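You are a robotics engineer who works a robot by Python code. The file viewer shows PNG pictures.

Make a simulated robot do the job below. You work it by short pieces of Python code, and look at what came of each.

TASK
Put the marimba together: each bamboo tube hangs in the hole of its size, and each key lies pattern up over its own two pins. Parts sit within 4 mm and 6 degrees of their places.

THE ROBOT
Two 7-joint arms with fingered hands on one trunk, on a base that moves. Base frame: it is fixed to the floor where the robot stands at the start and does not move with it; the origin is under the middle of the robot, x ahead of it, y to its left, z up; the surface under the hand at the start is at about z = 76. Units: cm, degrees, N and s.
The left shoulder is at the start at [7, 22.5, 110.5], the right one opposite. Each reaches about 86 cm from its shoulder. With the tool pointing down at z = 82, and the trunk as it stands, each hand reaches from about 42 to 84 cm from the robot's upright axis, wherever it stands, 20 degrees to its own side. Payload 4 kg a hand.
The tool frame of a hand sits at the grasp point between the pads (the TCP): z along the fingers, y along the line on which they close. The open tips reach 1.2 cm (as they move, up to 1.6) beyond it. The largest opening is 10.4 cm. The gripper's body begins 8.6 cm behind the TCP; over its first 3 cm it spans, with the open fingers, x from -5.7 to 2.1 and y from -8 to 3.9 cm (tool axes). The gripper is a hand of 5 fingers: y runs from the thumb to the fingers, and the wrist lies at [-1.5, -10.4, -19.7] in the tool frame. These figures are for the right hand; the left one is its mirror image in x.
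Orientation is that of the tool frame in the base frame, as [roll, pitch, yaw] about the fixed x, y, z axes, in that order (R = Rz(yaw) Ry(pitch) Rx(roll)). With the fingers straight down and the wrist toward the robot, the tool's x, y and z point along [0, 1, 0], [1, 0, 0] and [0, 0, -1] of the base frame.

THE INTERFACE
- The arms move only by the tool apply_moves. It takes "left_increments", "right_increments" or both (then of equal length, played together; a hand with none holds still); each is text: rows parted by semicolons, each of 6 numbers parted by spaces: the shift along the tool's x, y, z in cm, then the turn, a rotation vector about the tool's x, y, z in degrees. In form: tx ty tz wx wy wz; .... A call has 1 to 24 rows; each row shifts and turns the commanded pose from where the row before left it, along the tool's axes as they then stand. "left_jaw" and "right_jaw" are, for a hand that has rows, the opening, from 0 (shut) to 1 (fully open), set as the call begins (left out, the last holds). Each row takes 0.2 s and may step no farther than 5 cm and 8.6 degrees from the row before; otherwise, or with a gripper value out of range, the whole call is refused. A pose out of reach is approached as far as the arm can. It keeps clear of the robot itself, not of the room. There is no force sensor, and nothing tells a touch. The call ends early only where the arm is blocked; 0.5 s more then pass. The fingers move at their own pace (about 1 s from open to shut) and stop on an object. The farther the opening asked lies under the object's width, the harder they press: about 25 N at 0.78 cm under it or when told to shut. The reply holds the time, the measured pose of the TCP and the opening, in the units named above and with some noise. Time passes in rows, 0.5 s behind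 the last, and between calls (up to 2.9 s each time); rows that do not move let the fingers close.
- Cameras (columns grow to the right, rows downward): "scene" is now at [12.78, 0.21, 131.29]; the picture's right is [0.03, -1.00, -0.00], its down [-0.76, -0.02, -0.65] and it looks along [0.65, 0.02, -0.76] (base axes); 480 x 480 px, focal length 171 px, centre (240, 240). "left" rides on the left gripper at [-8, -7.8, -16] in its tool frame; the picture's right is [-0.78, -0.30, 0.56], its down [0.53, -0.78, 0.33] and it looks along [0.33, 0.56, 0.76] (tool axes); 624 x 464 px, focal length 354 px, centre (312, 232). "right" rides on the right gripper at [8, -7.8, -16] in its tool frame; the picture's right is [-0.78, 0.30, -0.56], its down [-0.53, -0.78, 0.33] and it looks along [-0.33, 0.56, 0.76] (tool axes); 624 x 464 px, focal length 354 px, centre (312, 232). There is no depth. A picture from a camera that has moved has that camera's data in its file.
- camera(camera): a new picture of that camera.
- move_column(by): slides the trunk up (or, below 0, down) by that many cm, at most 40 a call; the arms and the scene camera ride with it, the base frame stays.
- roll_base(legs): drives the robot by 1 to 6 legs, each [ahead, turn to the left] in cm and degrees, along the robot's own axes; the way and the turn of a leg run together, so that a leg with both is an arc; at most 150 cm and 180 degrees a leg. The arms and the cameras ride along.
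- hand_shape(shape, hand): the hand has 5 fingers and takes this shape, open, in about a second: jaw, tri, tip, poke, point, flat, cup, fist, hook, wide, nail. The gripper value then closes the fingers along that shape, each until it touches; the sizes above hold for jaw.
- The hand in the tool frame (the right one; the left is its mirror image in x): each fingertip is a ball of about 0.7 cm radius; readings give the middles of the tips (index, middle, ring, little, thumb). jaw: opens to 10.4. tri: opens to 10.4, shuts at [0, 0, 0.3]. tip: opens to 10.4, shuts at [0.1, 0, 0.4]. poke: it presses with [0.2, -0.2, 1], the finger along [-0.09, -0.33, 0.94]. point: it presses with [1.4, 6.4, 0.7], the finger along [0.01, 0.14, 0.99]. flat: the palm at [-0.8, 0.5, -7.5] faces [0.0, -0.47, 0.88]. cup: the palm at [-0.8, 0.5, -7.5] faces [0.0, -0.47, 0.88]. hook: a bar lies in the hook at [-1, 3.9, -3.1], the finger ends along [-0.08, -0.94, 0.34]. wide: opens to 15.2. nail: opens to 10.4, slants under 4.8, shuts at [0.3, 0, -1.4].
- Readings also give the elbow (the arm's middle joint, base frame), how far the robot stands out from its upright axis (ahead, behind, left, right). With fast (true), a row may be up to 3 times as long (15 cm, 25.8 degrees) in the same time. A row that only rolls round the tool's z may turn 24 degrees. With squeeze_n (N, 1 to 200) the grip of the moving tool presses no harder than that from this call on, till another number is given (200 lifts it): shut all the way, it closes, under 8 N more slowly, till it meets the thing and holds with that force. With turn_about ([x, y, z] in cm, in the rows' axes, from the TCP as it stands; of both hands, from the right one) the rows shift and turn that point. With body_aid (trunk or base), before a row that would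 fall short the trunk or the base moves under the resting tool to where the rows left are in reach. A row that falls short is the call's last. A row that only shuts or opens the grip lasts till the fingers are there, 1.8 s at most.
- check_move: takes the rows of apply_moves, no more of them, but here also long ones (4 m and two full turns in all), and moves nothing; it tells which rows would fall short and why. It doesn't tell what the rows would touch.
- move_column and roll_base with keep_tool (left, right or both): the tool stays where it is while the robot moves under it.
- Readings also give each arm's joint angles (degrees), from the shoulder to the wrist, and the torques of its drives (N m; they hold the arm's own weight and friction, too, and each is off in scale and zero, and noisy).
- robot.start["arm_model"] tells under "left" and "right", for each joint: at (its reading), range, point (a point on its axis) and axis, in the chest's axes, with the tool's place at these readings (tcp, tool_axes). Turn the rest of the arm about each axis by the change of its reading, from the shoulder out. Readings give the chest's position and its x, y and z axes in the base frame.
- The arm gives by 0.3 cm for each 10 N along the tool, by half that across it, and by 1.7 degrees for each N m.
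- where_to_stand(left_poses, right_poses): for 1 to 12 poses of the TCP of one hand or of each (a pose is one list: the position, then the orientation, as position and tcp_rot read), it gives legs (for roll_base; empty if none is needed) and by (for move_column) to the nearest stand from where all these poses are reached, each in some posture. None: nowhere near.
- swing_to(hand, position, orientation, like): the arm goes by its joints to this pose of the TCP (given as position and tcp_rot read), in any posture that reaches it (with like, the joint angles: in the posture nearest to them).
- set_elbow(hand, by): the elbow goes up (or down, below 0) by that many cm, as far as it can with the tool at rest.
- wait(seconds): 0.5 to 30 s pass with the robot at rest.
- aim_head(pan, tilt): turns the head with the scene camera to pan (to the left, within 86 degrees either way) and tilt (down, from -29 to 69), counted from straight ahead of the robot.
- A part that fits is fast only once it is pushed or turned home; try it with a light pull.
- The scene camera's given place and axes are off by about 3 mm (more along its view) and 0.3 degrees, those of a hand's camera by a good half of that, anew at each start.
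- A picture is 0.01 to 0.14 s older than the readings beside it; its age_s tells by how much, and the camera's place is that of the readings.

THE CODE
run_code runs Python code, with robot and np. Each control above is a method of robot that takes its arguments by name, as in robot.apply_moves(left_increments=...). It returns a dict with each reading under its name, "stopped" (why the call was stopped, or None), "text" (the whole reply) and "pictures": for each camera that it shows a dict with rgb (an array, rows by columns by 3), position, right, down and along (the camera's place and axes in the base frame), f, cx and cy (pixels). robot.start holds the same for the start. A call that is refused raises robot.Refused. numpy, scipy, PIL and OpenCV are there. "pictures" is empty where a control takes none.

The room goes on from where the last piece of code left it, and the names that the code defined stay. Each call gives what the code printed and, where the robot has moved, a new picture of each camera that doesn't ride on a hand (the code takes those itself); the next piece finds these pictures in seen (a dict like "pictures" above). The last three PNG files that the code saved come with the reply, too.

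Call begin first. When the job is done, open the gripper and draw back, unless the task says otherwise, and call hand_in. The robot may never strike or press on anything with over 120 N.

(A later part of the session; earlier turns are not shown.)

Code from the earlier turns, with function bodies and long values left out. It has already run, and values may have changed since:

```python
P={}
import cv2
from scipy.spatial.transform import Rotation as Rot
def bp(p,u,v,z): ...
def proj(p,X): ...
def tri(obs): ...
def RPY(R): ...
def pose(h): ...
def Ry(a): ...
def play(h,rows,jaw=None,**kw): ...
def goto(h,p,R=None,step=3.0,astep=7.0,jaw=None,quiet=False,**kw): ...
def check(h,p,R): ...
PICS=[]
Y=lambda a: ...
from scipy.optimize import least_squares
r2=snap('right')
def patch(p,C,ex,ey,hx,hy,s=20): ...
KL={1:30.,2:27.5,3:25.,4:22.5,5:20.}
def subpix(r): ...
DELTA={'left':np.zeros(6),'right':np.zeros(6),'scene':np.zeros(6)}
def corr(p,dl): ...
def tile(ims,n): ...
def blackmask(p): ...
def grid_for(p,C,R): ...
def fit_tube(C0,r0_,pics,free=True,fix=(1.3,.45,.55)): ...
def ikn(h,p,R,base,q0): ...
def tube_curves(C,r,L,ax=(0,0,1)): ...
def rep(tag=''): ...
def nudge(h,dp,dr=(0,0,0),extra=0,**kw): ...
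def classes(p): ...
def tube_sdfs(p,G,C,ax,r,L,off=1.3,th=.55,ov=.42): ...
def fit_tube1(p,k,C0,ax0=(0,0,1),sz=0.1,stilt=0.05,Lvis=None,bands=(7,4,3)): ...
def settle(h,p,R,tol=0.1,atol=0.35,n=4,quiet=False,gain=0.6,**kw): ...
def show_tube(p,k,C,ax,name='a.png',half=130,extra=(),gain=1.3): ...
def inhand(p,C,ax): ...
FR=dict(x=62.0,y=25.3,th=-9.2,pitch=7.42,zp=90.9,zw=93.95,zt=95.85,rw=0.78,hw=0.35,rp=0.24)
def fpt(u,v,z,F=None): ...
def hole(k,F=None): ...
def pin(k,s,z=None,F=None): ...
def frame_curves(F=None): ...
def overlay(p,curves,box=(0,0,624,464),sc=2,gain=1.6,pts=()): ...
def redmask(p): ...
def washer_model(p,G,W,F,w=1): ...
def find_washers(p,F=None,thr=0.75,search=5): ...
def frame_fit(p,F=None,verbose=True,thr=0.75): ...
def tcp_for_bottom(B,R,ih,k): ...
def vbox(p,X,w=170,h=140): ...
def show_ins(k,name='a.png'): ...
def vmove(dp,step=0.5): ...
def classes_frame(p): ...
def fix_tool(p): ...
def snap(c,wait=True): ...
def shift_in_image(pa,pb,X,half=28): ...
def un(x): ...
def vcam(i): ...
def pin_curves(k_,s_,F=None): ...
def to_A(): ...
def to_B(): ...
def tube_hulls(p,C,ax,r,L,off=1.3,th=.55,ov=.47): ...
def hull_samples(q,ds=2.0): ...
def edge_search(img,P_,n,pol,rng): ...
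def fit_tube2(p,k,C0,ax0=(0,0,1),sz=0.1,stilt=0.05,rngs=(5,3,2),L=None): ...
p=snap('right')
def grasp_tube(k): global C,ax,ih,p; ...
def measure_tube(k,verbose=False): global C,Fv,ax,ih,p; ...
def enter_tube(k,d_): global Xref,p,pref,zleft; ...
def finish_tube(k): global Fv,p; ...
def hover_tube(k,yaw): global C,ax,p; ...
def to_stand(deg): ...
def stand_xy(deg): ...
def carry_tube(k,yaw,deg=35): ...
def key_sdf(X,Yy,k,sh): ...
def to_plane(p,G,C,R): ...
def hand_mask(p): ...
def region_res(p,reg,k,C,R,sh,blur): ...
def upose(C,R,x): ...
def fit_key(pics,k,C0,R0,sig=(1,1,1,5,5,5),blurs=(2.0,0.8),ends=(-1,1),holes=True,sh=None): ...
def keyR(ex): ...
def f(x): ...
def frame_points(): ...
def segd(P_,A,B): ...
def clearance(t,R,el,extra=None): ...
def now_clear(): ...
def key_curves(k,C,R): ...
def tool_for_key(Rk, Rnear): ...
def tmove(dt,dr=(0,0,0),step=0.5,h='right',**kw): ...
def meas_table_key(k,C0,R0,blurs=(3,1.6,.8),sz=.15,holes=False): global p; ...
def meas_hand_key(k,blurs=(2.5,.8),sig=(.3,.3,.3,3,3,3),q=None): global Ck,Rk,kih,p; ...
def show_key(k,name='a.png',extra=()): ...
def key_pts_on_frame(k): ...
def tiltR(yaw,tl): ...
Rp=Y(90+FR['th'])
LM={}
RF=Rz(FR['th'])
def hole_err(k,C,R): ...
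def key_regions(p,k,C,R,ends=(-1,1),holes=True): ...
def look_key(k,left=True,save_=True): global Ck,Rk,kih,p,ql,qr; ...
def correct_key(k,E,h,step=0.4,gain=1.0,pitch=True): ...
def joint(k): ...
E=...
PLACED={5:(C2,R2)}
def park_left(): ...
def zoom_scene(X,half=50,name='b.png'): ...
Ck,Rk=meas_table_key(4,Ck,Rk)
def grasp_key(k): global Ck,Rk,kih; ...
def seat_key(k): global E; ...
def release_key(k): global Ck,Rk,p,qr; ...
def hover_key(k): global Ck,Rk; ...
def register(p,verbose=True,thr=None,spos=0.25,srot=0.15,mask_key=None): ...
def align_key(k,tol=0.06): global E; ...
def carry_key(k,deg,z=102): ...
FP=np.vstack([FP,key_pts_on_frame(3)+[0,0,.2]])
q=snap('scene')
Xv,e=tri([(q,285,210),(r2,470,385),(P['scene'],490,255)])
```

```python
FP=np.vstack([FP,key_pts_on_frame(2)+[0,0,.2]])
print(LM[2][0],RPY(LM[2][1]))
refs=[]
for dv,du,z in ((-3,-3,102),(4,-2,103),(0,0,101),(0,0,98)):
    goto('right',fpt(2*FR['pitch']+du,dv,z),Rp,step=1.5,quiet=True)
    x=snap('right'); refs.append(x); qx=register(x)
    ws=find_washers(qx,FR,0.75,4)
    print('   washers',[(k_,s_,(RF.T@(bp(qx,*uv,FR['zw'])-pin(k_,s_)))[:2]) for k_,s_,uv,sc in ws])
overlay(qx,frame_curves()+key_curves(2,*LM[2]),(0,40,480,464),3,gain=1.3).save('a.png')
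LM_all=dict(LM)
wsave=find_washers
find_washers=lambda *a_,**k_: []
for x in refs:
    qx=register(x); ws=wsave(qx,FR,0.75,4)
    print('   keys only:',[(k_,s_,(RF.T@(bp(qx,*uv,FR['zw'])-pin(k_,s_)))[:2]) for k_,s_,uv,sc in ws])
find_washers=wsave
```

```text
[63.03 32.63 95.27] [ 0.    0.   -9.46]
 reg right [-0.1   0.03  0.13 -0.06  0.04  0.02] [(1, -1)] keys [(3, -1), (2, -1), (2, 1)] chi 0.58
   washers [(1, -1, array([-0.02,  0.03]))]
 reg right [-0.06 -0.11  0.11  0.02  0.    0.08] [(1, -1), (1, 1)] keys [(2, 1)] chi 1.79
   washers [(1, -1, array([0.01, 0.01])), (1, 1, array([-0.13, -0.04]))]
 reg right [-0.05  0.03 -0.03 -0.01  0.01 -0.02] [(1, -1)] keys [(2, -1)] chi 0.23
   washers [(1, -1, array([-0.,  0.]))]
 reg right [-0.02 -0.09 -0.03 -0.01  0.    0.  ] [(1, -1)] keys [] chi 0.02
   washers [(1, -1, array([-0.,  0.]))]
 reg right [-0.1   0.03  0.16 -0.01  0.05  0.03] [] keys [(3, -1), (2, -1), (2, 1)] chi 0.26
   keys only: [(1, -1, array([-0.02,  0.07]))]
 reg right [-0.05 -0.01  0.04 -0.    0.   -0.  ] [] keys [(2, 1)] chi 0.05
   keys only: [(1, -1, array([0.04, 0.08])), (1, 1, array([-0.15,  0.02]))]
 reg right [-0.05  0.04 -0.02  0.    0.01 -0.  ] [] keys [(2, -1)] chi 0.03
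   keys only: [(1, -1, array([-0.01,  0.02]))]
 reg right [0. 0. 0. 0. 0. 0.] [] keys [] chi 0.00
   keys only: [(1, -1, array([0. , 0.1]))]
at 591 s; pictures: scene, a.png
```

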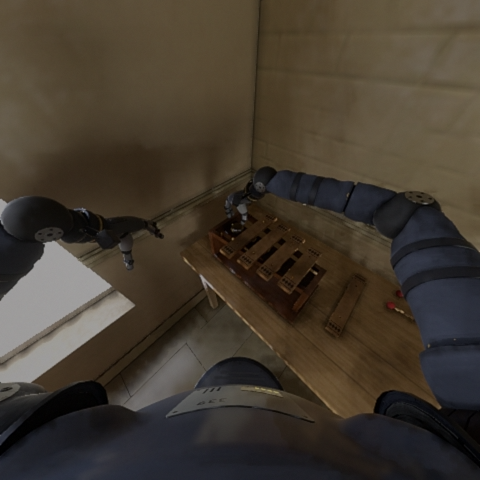

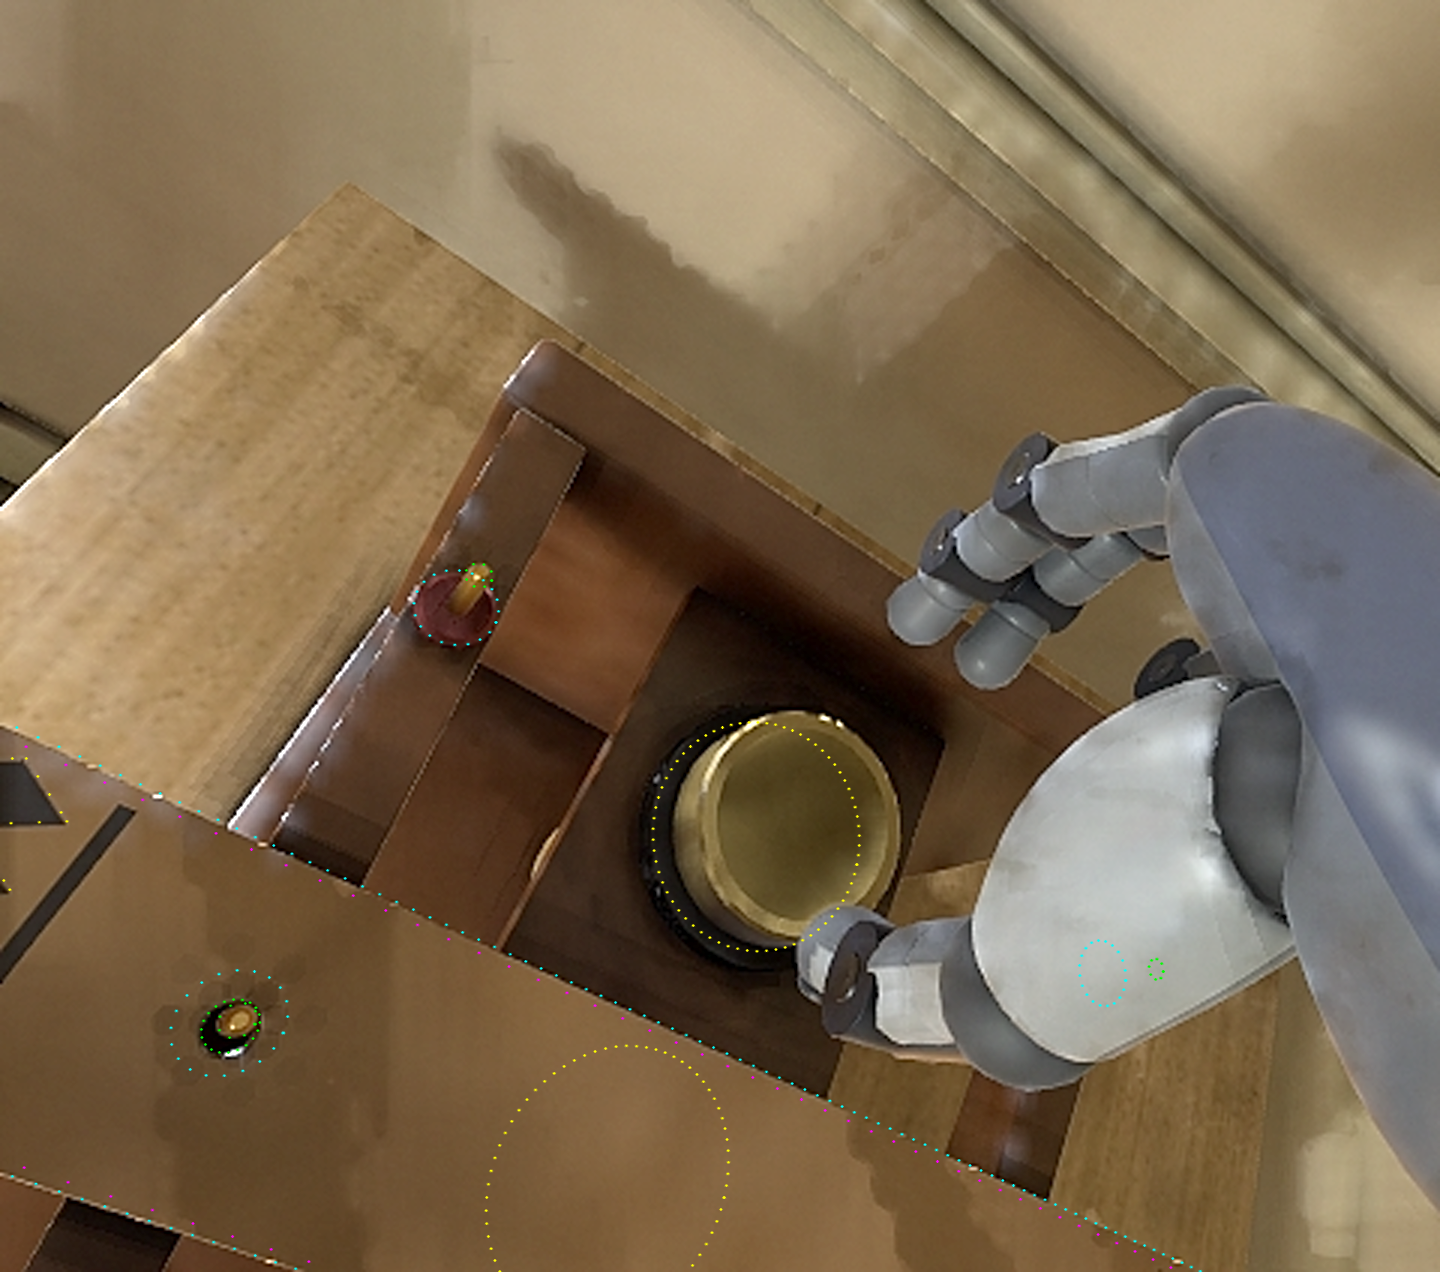

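```python
qref=register(refs[-1])
TP=[]
def add_tpl(X,h):
    im,ok=patch(qref,X,RF[:,0],RF[:,1],h,h,30); TP.append((X,h,cv2.GaussianBlur(im[...,0].astype(np.float32),(0,0),1.2))); return cv2.resize(im,(300,300))
ims=[add_tpl(pin(2,-1,95.45),0.55),add_tpl(LM[2][0]+RF@[-10.55,1.6,0],0.6)]
tile(ims,2).save('b.png')
def tpl_obs(q):
    out=[]
    for i,(X,h,t) in enumerate(TP):
        if (X-q['position'])@q['along']<3: continue
        im,ok=patch(q,X,RF[:,0],RF[:,1],h+.4,h+.4,30); _,ok=patch(q,X,RF[:,0],RF[:,1],h,h,3)
        if not ok: continue
        r=cv2.matchTemplate(cv2.GaussianBlur(im[...,0].astype(np.float32),(0,0),1.2),t,cv2.TM_CCOEFF_NORMED); a_,b_,sc=subpix(r)
        if sc>0.7: out.append((X,proj(q,X+RF[:,0]*(a_-(r.shape[1]-1)/2)/30+RF[:,1]*(b_-(r.shape[0]-1)/2)/30),('tpl',i,round(float(sc),2)),0.6))
    return out
def register(p,verbose=True,thr=None,spos=0.2,srot=0.15):
    thr=thr or (0.8 if p['cam']=='right' else 0.72)
    base=corr(p,DELTA[p['cam']]); q=dict(p); q.update(base)
    t0=base['position']; R0=np.stack([base['right'],base['down'],base['along']],1)
    def mk(x):
        R=Rot.from_rotvec(np.radians(x[3:])).as_matrix()@R0
        return dict(position=t0+x[:3],right=R[:,0],down=R[:,1],along=R[:,2],f=p['f'],cx=p['cx'],cy=p['cy'])
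    x=np.zeros(6); redmask(p); q['red']=p['red']; q['hm']=hand_mask(p)
    lm=[]
    for k_,(C_,R_) in LM.items():
        for s_ in (-1,1):
            X=C_+R_[:,0]*s_*(KL[k_]/2-2)
            if (X-t0)@R0[:,2]<3: continue
            rg=key_regions(q,k_,C_,R_,(s_,),False)
            if not rg or len(rg[0][2])<500: continue
            try: C2,R2,inf=fit_key([q],k_,C_,R_,sig=(.3,.3,.3,.15,.15,.3),blurs=(4,2,.8),ends=(s_,),holes=False)
            except Exception: continue
            X2=C2+R2[:,0]*s_*(KL[k_]/2-2)
            if inf['rms']<0.09 and np.linalg.norm(X2-X)<0.8: lm.append((X,R0.T@(X2-t0),(k_,s_),len(rg[0][2])))
    for it,sr in enumerate((7,3)):
        ws=[(pin(k_,s_),uv,(k_,s_),0.35) for k_,s_,uv,sc in find_washers(q,FR,thr-0.05*(it==0),sr) if k_ not in LM]+tpl_obs(q)
        def f(x):
            c=mk(x); Rc=np.stack([c['right'],c['down'],c['along']],1); r=[(proj(c,X)-uv)/sg_ for X,uv,n,sg_ in ws]
            for X,Xc,n,npx in lm:
                e=c['position']+Rc@Xc-X; d=Rc@Xc/np.linalg.norm(Xc); ea=e@d
                r.append((e-d*ea)/0.04+d*ea/(0.08 if npx>2000 else 0.2))
            return np.concatenate(r+[(x[:3]-[0,0,.08])/[spos,spos,.1],x[3:]/srot])
        s=least_squares(f,x,loss='soft_l1'); x=s.x; q.update(mk(x))
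    if verbose: print(' reg',p['cam'],x,[w[2] for w in ws],'keys',[l[2] for l in lm],'chi %.2f'%(np.sqrt(np.mean(s.fun[:-6]**2)) if len(s.fun)>6 else 0))
    if p['cam']!='scene':
        Rc=Rot.from_rotvec(np.radians(x[3:])).as_matrix(); q['R']=Rc@p['R']; q['tcp']=q['position']+Rc@(p['tcp']-t0)
    return q
for x in refs: register(x)
vmove([0,0,6],1.5)
goto('right',[64,30,104],Rp)
to_stand(12); k=1
print(hover_key(1))
```

```text
reg right [-0.02 -0.09 -0.03 -0.01  0.    0.  ] [(1, -1)] keys [] chi 0.02
 reg right [-0.11  0.03  0.13 -0.05  0.02  0.03] [(1, -1), ('tpl', 0, 0.8), ('tpl', 1, 0.99)] keys [(3, -1), (2, -1), (2, 1)] chi 0.59
 reg right [-0.03 -0.1   0.08  0.02  0.02  0.1 ] [(1, -1), (1, 1), ('tpl', 0, 0.71)] keys [(2, 1)] chi 1.62
 reg right [-0.04  0.01  0.01 -0.01  0.01  0.04] [(1, -1), ('tpl', 0, 0.8), ('tpl', 1, 0.99)] keys [(2, -1)] chi 0.48
 reg right [-0.02 -0.08  0.   -0.04  0.01  0.  ] [(1, -1), ('tpl', 0, 1.0), ('tpl', 1, 1.0)] keys [] chi 0.17
right at [ 64.25  29.83 104.18] err [ 0.25 -0.17  0.18] rot err [ 0.3  -0.05  0.15] gap 5.22
[4.97, -0.39, 12.6] [64.0, 27.0, 60.5, 47.4]
every row is in reach
right fingertips at the last pose, as now bent (base frame): [[68.4, -6.5, 103.7], [70.1, -6.7, 103.7], [71.2, -10.9, 109.6], [72.3, -11.2, 110.3], [68.3, -13.3, 103.8]]
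right at [ 68.85  -9.92 103.99] err [-0.01 -0.08 -0.1 ] rot err [-0.13 -0.18 -0.06] gap 6.93
every row is in reach
right fingertips at the last pose, as now bent (base frame): [[68.5, -5.5, 76.7], [70.1, -5.7, 76.7], [71.1, -10.8, 82.6], [72.2, -11.1, 83.3], [68.1, -14.0, 76.8]]
right at [69.02 -9.79 84.15] err [0.16 0.05 0.15] rot err [ 0.13  0.18 -0.06] gap 6.93
[66.1, 43.7, -83.3, 67.0, 111.4, -51.3, -61.3] [43.92, -36.39, 112.71] [67.1, 27.0, 60.4, 50.6]
key [68.91 -9.84 77.16] [ 0.02  0.07 -8.27] 0.042 [('p', -1), ('p', 1)] | in tool [ 0.   -0.12  6.98] rot [ 0.07 -0.04  0.01]
True
at 602 s; pictures: scene, b.png, a.png
```

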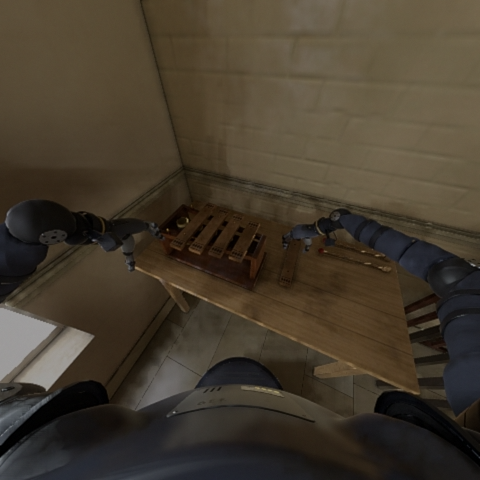

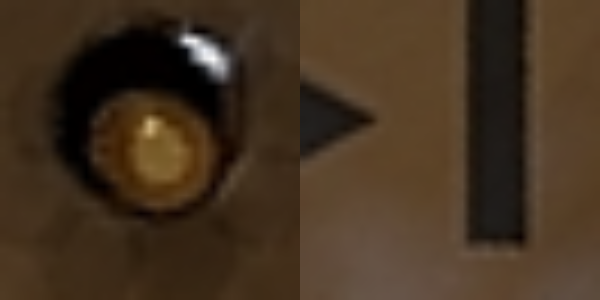

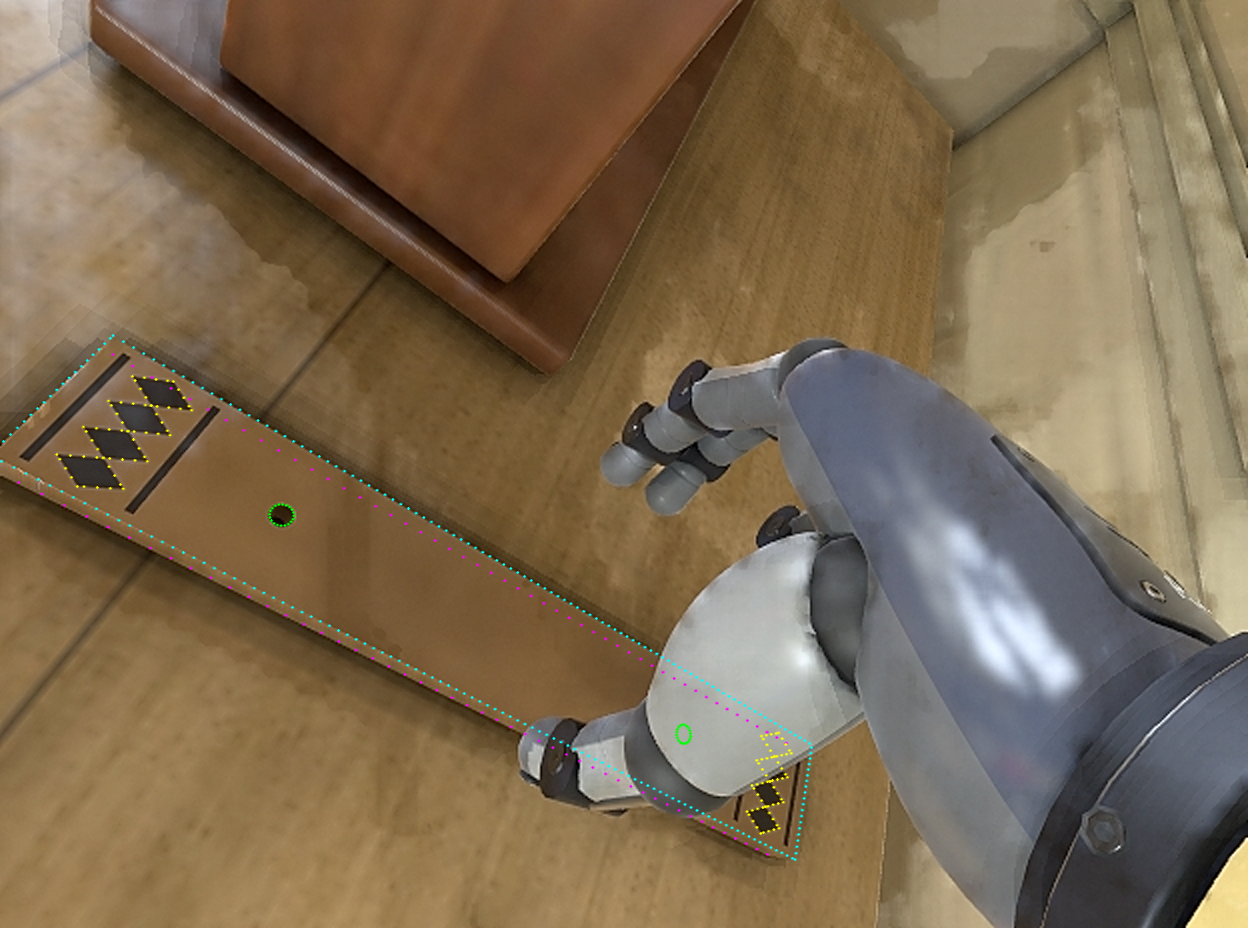

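```python
if grasp_key(1):
    overlay(p,key_curves(1,Ck,Rk),gain=1.3).save('b.png')
    if carry_key(1,37): print(align_key(1))
```

```text
key [68.84 -9.87 77.2 ] [-0.    0.04 -8.18] 0.045 [('p', -1), ('p', 1)] | in tool [-0.09  0.05  2.15] rot [ 0.08 -0.07  0.  ]
{'wrist': np.float64(19.8), 'fore': np.float64(19.6), 'mount': np.float64(12.4), 'cam': np.float64(17.8), 'br': np.float64(17.9)}
key [68.79 -9.61 77.25] [ 0.1   0.06 -8.28] 0.045 [('p', -1), ('p', 1)] | in tool [ 0.07 -0.15  0.47] rot [ 0.08 -0.1   0.02]
key [68.79 -9.67 77.24] [-0.05 -0.01 -8.17] 0.052 [('p', -1), ('p', 1)] | in tool [-0.   -0.12  0.01] rot [ 0.17 -0.09 -0.01]
{'wrist': np.float64(19.3), 'fore': np.float64(19.1), 'mount': np.float64(12.5), 'cam': np.float64(17.5), 'br': np.float64(17.8)}
in hand [-0.   -0.24  0.  ] rot [ 0.02 -0.04 -0.28] 0.049 sd [0.   0.01 0.03 0.08 0.11 0.03] gap 3.92 tcp [68.8  -9.57 77.24]
in hand [ 0.   -0.24  0.  ] rot [-0.17  0.88 -0.25] 0.047 sd [0.   0.   0.   0.07 0.02 0.01] gap 3.9 tcp [68.74 -9.64 79.22]
[ 65.54  10.86 102.  ] every row is in reach
right fingertips at the last pose, as now bent (base frame): [[66.2, 13.4, 101.6], [67.7, 12.4, 101.6], [67.4, 9.0, 108.5], [68.3, 8.3, 109.1], [63.9, 8.2, 101.7]]
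right at [ 65.48  10.88 101.83] err [-0.06  0.02 -0.17] rot err [-0.05  0.28  0.05] gap 3.9
in hand [-0.   -0.24  0.01] rot [-0.16  0.97 -0.26] 0.046 sd [0.   0.   0.   0.06 0.02 0.01] gap 3.9 tcp [ 65.41  10.88 101.83]
[13.25, 3.73, 36.9] [67.6, 27.0, 60.4, 42.8]
right at [ 64.25  39.74 101.96] err [ 0.   -0.23 -0.04] rot err [-0.07  0.21  0.25] gap 3.81
[91.4, 26.2, -92.1, 83.9, 81.2, -53.0, 17.5] [64.87, -1.8, 122.68]
 reg right [-0.12 -0.02  0.02 -0.01  0.02  0.  ] [('tpl', 0, 0.91), ('tpl', 1, 0.9)] keys [(2, -1)] chi 0.52
right: near [-0.05 -0.24  4.69] far [-0.03 -0.31  4.77] | in hand [ 0.01 -0.26  0.04] [-0.87 -0.49  0.43] 0.059 [('p', -1), ('p', 1)] gap 3.81
 reg right [-0.05 -0.09  0.08 -0.02  0.01  0.  ] [('tpl', 0, 0.9), ('tpl', 1, 0.98)] keys [] chi 0.02
right: near [0.02 0.08 2.47] far [0.03 0.27 2.47] | in hand [-0.07 -0.23  0.04] [-0.47 -0.18 -0.48] 0.051 [('p', -1), ('p', 1)] gap 3.81
 reg right [-0.01 -0.08  0.07 -0.02  0.    0.01] [('tpl', 0, 0.89), ('tpl', 1, 0.99)] keys [] chi 0.14
right: near [ 0.07 -0.12  1.  ] far [ 0.08 -0.    0.82] | in hand [-0.06 -0.21  0.04] [-0.17  0.42 -0.6 ] 0.043 [('p', -1), ('p', 1)] gap 3.79
 reg right [-0.04 -0.06  0.07 -0.01  0.01  0.03] [('tpl', 0, 0.85), ('tpl', 1, 0.99)] keys [] chi 0.32
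right: near [-0.01  0.12  0.38] far [ 0.   -0.05  0.32] | in hand [-0.04 -0.21  0.05] [-0.09  0.35 -0.25] 0.042 [('p', -1), ('p', 1)] gap 3.78
 reg right [-0.07 -0.05  0.09 -0.01  0.01  0.01] [('tpl', 0, 0.87), ('tpl', 1, 0.99)] keys [] chi 0.12
right: near [-0.09  0.14  0.25] far [-0.08 -0.16  0.39] | in hand [ 0.01 -0.2   0.05] [-0.11 -0.02  0.75] 0.038 [('p', -1), ('p', 1)] gap 3.73
 reg right [ 0.05  0.    0.11  0.   -0.01  0.03] [('tpl', 0, 0.83), ('tpl', 1, 0.98)] keys [] chi 0.45
right: near [-0.04 -0.06  0.32] far [-0.03  0.14  0.34] | in hand [-0.05 -0.2   0.05] [-0.03  0.07 -0.48] 0.044 [('p', -1), ('p', 1)] gap 3.77
False
at 631 s; pictures: scene, b.png, a.png
```

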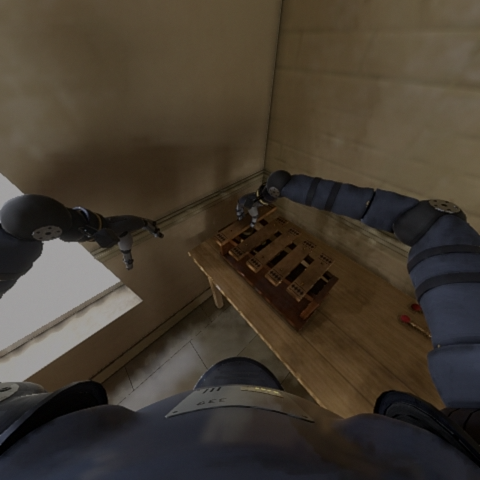

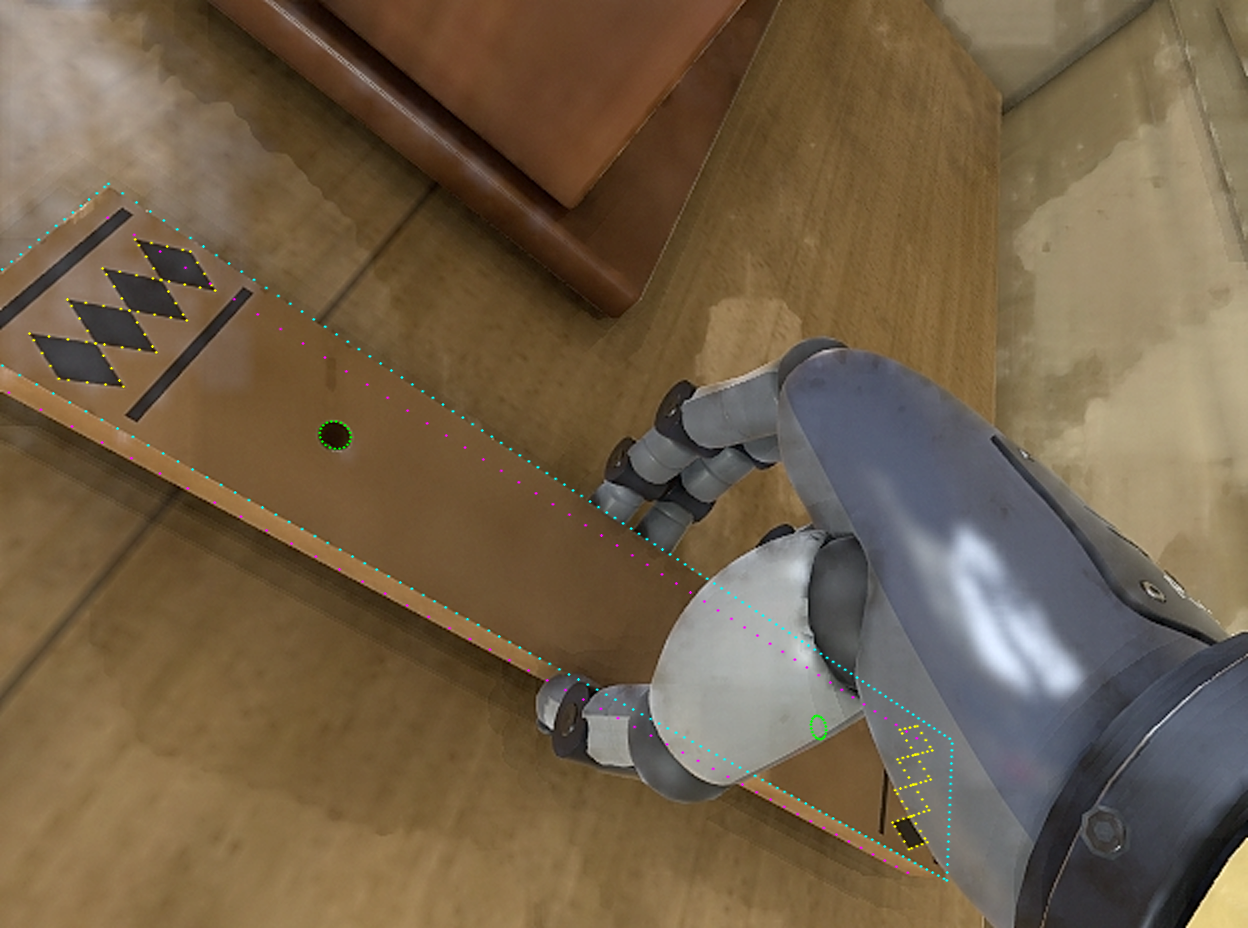

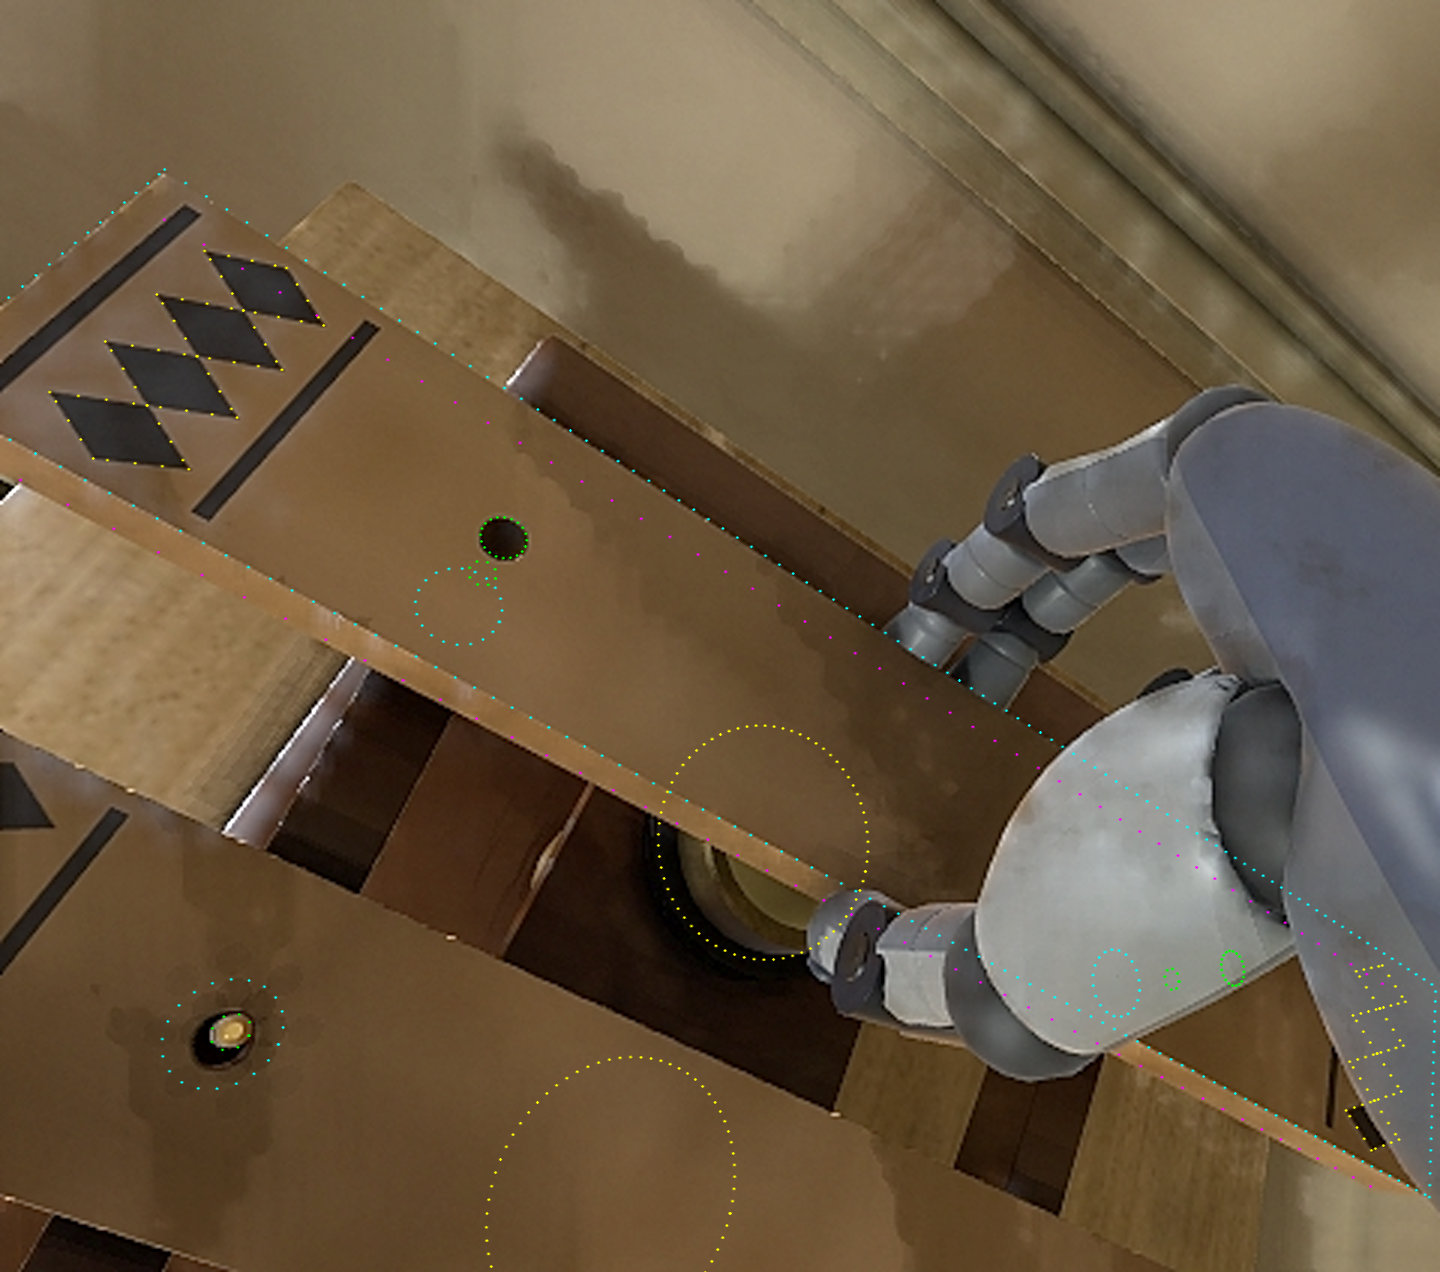

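```python
m=E.mean(0); R=pose('right')[1]
play('right',[np.r_[R.T@RF@[-m[0],-m[1],-0.05],R.T@np.array([0,0,-0.25])]/4]*4)
E=look_key(1,left=False,save_=False)
if np.abs(E[:,:2]).max()<0.16:
    ok=seat_key(1); print(ok)
```

```text
reg right [-0.02 -0.03  0.07 -0.01  0.    0.02] [('tpl', 0, 0.83), ('tpl', 1, 0.99)] keys [] chi 0.19
right: near [ 0.09 -0.05  0.33] far [0.1  0.13 0.35] | in hand [-0.05 -0.19  0.05] [-0.01  0.1  -0.5 ] 0.044 [('p', -1), ('p', 1)] gap 3.77
 reg right [-0.07  0.04  0.08  0.    0.01  0.04] [('tpl', 0, 0.81), ('tpl', 1, 0.98)] keys [] chi 0.42
right: near [ 0.03  0.04 -0.57] far [ 0.05  0.03 -0.51] | in hand [-0.05 -0.2   0.05] [ 0.05 -0.1   0.19] 0.038 [('p', -1), ('p', 1)] gap 3.75
change in hand [-0.05 -0.2  -0.69] 0.001
 reg right [-0.01 -0.15  0.06 -0.02 -0.    0.02] [('tpl', 0, 0.89), ('tpl', 1, 0.98)] keys [] chi 0.24
right: near [ 0.07  0.02 -1.71] far [ 0.09  0.01 -1.65] | in hand [-0.05 -0.2   0.05] [-0.03 -0.13  0.21] 0.044 [('p', -1), ('p', 1)] gap 3.75
True
at 637 s; pictures: scene, a.png
```

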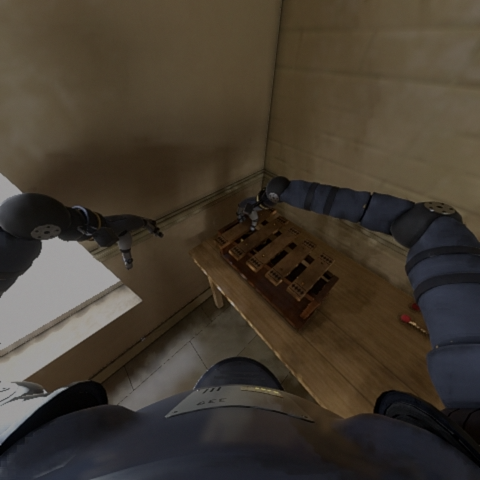

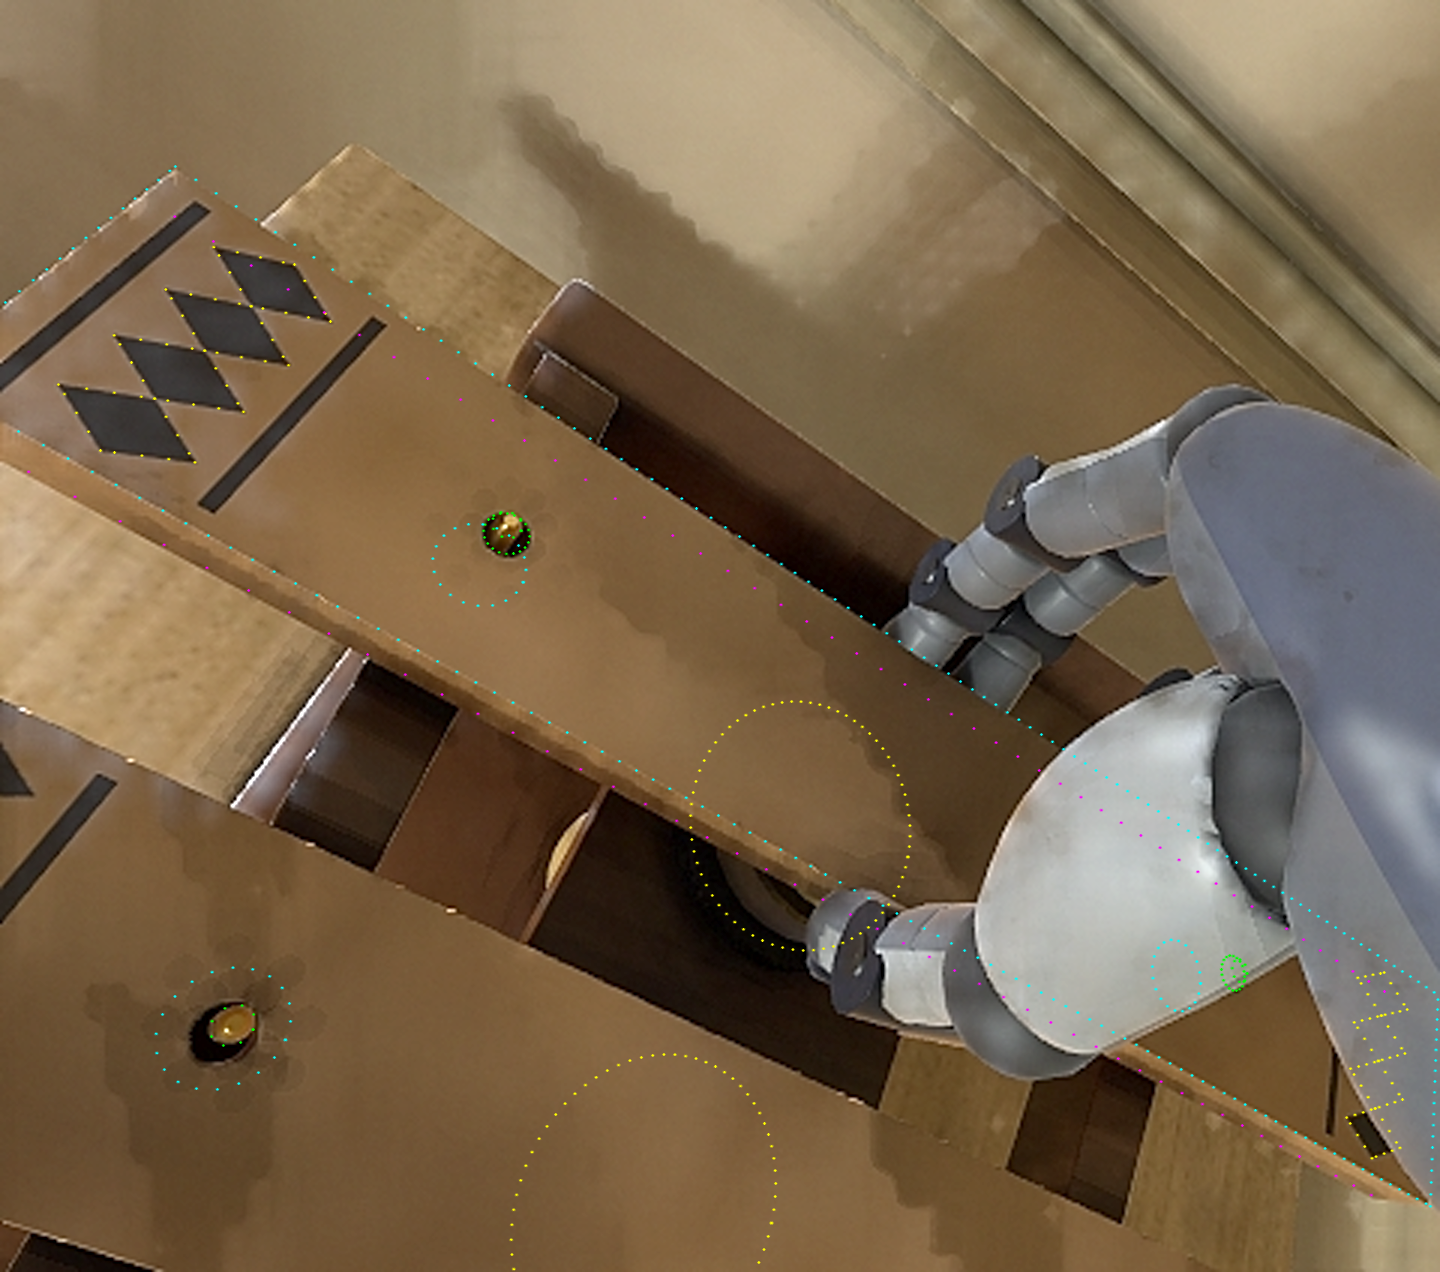

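```python
release_key(1)
vmove([0,0,6],2)
FIN=[]
for t,R in (([60,24,114],Y(45)),([60,12,112],Y(60))):
    tx=check('right',t,R); print(tx[:60])
    if tx.startswith('every'): goto('right',t,R,jaw=1.0); FIN.append(snap('right'))
for i,x in enumerate(FIN):
    qx=register(x,verbose=False); overlay(qx,[],gain=1.2).save('ab'[i]+'.png')
    for kk in range(1,6):
        try:
            C2,R2,inf=fit_key([qx],kk,*PLACED[kk],sig=(.3,.3,.3,.5,1,1),blurs=(2,.8),holes=False)
            print(kk,hole_err(kk,C2,R2).ravel(),'top z %.2f'%C2[2],RPY(R2),inf['regs'])
        except Exception as ex: print(kk,'not seen')
```

```text
gap 5.2
 reg right [ 0.05 -0.06  0.05 -0.01 -0.01  0.03] [('tpl', 0, 0.79), ('tpl', 1, 0.99)] keys [] chi 0.39
right: near [ 0.04 -0.07 -1.78] far [ 0.05 -0.06 -1.78] | in hand [-0.05 -0.25  0.31] [-0.13  0.08  0.15] 0.05 [('p', -1), ('p', 1)] gap 5.2
 reg right [-0.04 -0.03 -0.06 -0.01 -0.    0.01] [('tpl', 0, 0.83), ('tpl', 1, 0.99)] keys [(2, -1)] chi 0.51
rest: near [ 0.01 -0.04 -1.96] far [ 0.02 -0.02 -1.94] [64.26 39.94 95.2 ] [ 0.14 -0.08 -9.29] 0.132 [('p', -1), ('p', 1)]
every row is in reach
right fingertips at the last pose, as 
right at [ 60.11  23.78 114.01] err [ 0.11 -0.22  0.01] rot err [ 0.35 -0.5  -0.3 ] gap 9.64
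every row is in reach
right fingertips at the last pose, as 
right at [ 59.99  12.   112.16] err [-0.01  0.    0.16] rot err [-0.05 -0.09  0.  ] gap 9.64
1 [ 0.02 -0.05 -1.86  0.04 -0.05 -1.85] top z 95.30 [-0.08 -0.04 -9.35] [('p', -1), ('p', 1)]
2 [-0.01 -0.07 -1.87  0.01 -0.09 -1.86] top z 95.28 [ 0.03 -0.07 -9.41] [('p', -1), ('p', 1)]
3 [ 0.02 -0.08 -1.88  0.04 -0.1  -1.85] top z 95.28 [-0.26 -0.12 -9.46] [('p', -1), ('p', 1)]
4 [ 0.02 -0.07 -1.9   0.03 -0.   -1.86] top z 95.27 [  0.04   0.18 170.98] [('p', -1), ('p', 1)]
5 [-0.01 -0.08 -1.72  0.   -0.05 -1.76] top z 95.41 [ -0.17  -0.21 170.76] [('p', -1)]
1 [ 0.03 -0.05 -1.86  0.04 -0.04 -1.87] top z 95.29 [-0.26  0.01 -9.32] [('p', -1), ('p', 1)]
2 [-0.01 -0.07 -1.86  0.01 -0.09 -1.85] top z 95.30 [-0.4  -0.03 -9.43] [('p', -1), ('p', 1)]
3 [ 0.02 -0.04 -1.89  0.04 -0.1  -1.83] top z 95.29 [-0.28 -0.22 -9.59] [('p', -1), ('p', 1)]
4 [ 0.01 -0.03 -1.89  0.02  0.02 -1.84] top z 95.29 [  0.29   0.24 170.88] [('p', -1), ('p', 1)]
5 [ 0.04 -0.09 -1.84  0.05 -0.07 -1.81] top z 95.32 [  0.21   0.18 170.72] [('p', -1), ('p', 1)]
at 648 s; pictures: scene, a.png, b.png
```

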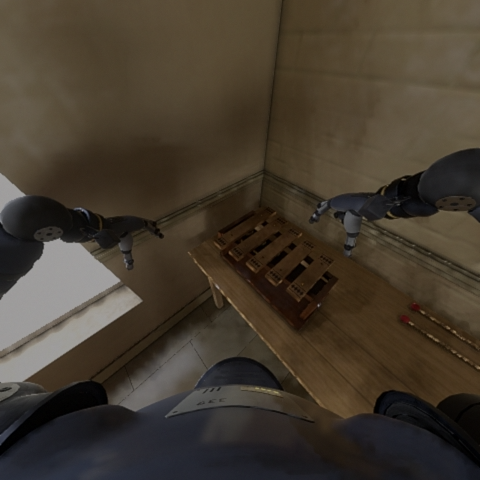

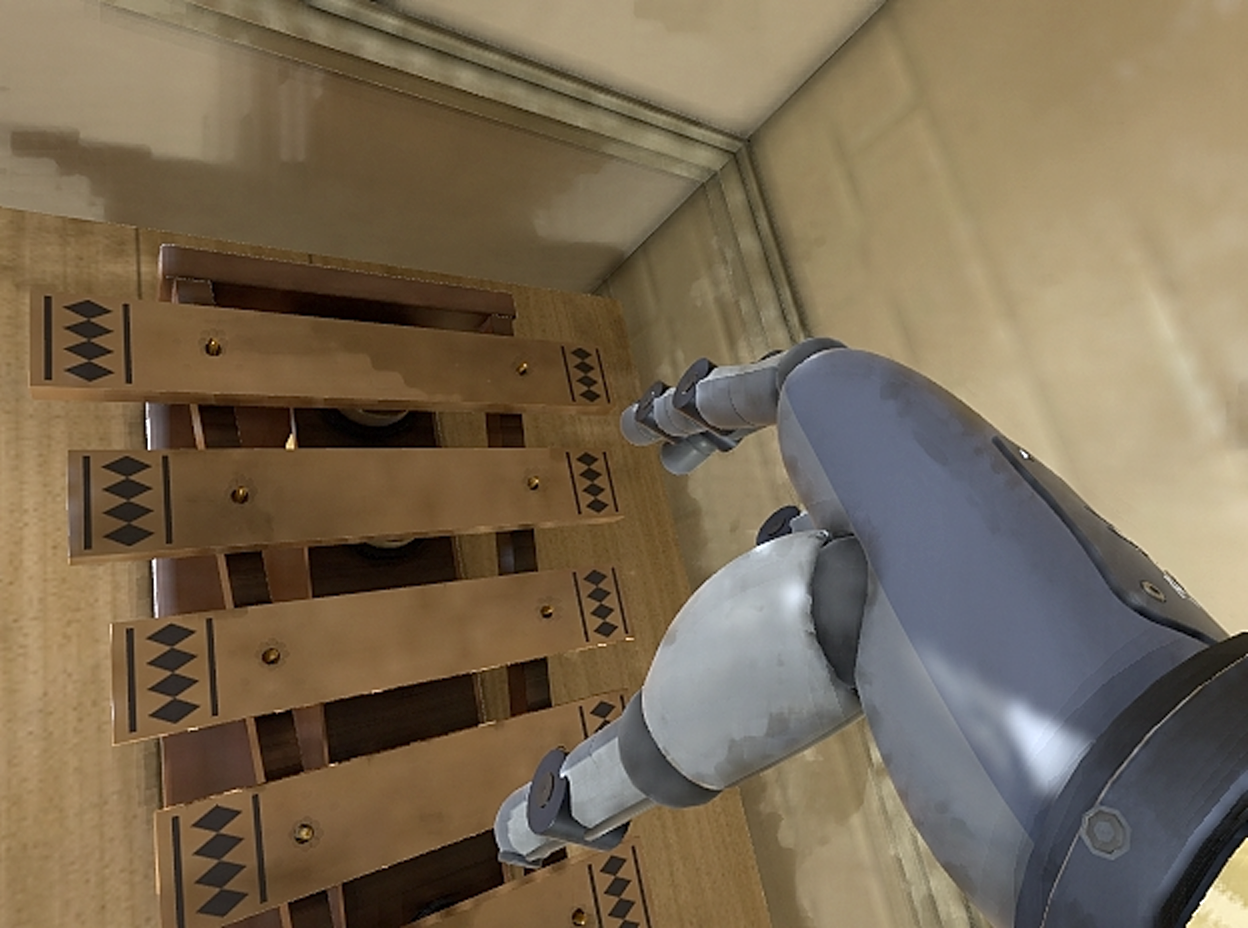

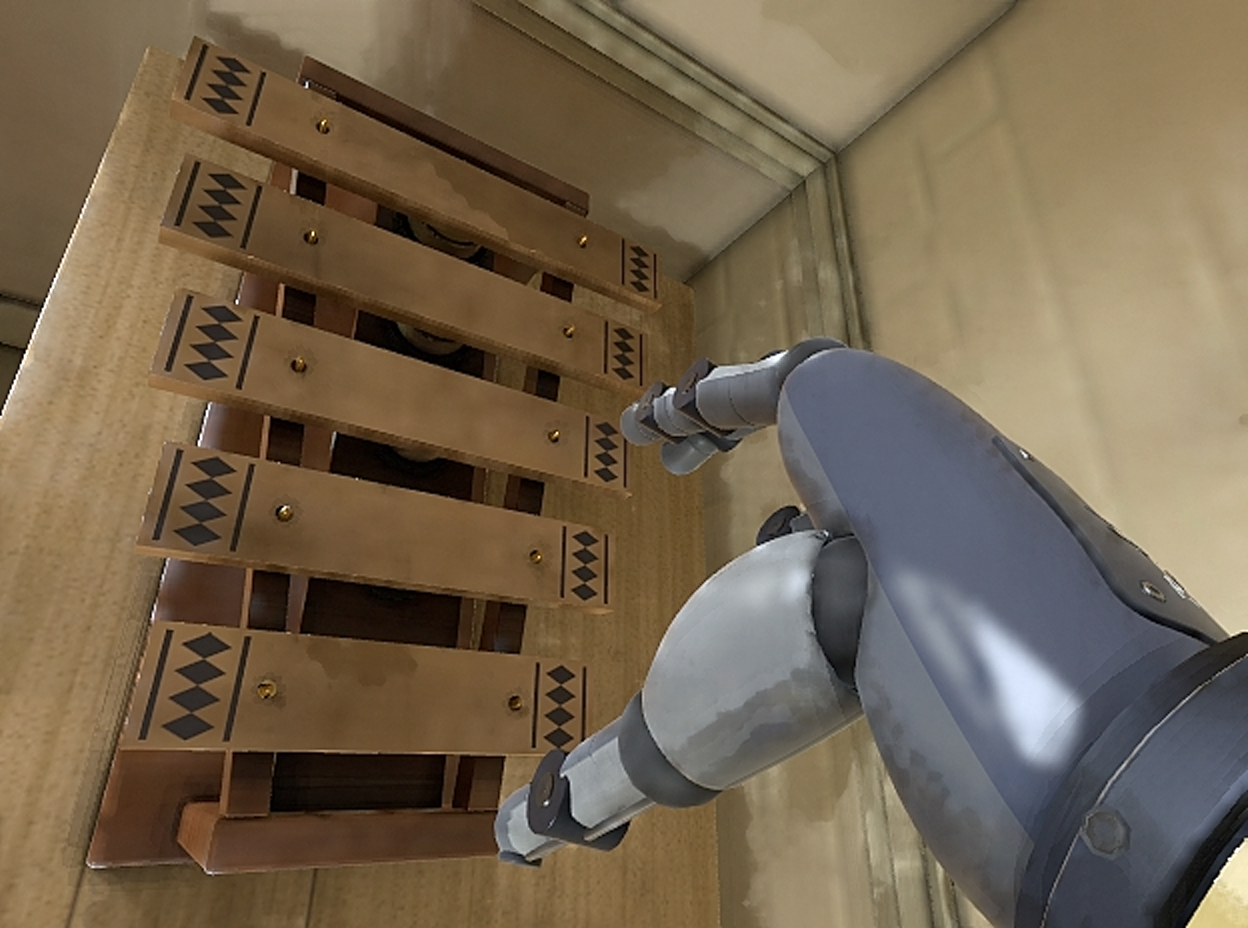

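```python
to_stand(0)
goto('right',[50,-25,108],Y(10),jaw=1.0)
RL=Ry(-18)@Y(-30)
for t in ([38,24,104],[38,22,90]):
    tx=check('left',t,RL); print(tx[:160])
    if tx.startswith('every'): goto('left',t,RL,step=2)
x=snap('left'); print(x['position']); overlay(x,[],gain=1.5).save('a.png')
```

```text
[-0.24, -0.86, -0.2] [49.8, 27.0, 60.4, 59.9]
right at [ 50.15 -24.81 108.14] err [0.15 0.19 0.14] rot err [-0.07  0.39  0.2 ] gap 9.64
left hand would fall short: row 1 (row 1: joint 4 at its end (1 is at the shoulder); short by 2.5 cm and 12.0 degrees; the last pose is in reach with the trunk 
left hand would fall short: row 1 (row 1: joint 4 at its end (1 is at the shoulder); short by 8.7 cm and 11.0 degrees; another posture of the arm reaches the la
[ 31.6   21.02 120.95]
at 654 s; pictures: scene, a.png
```

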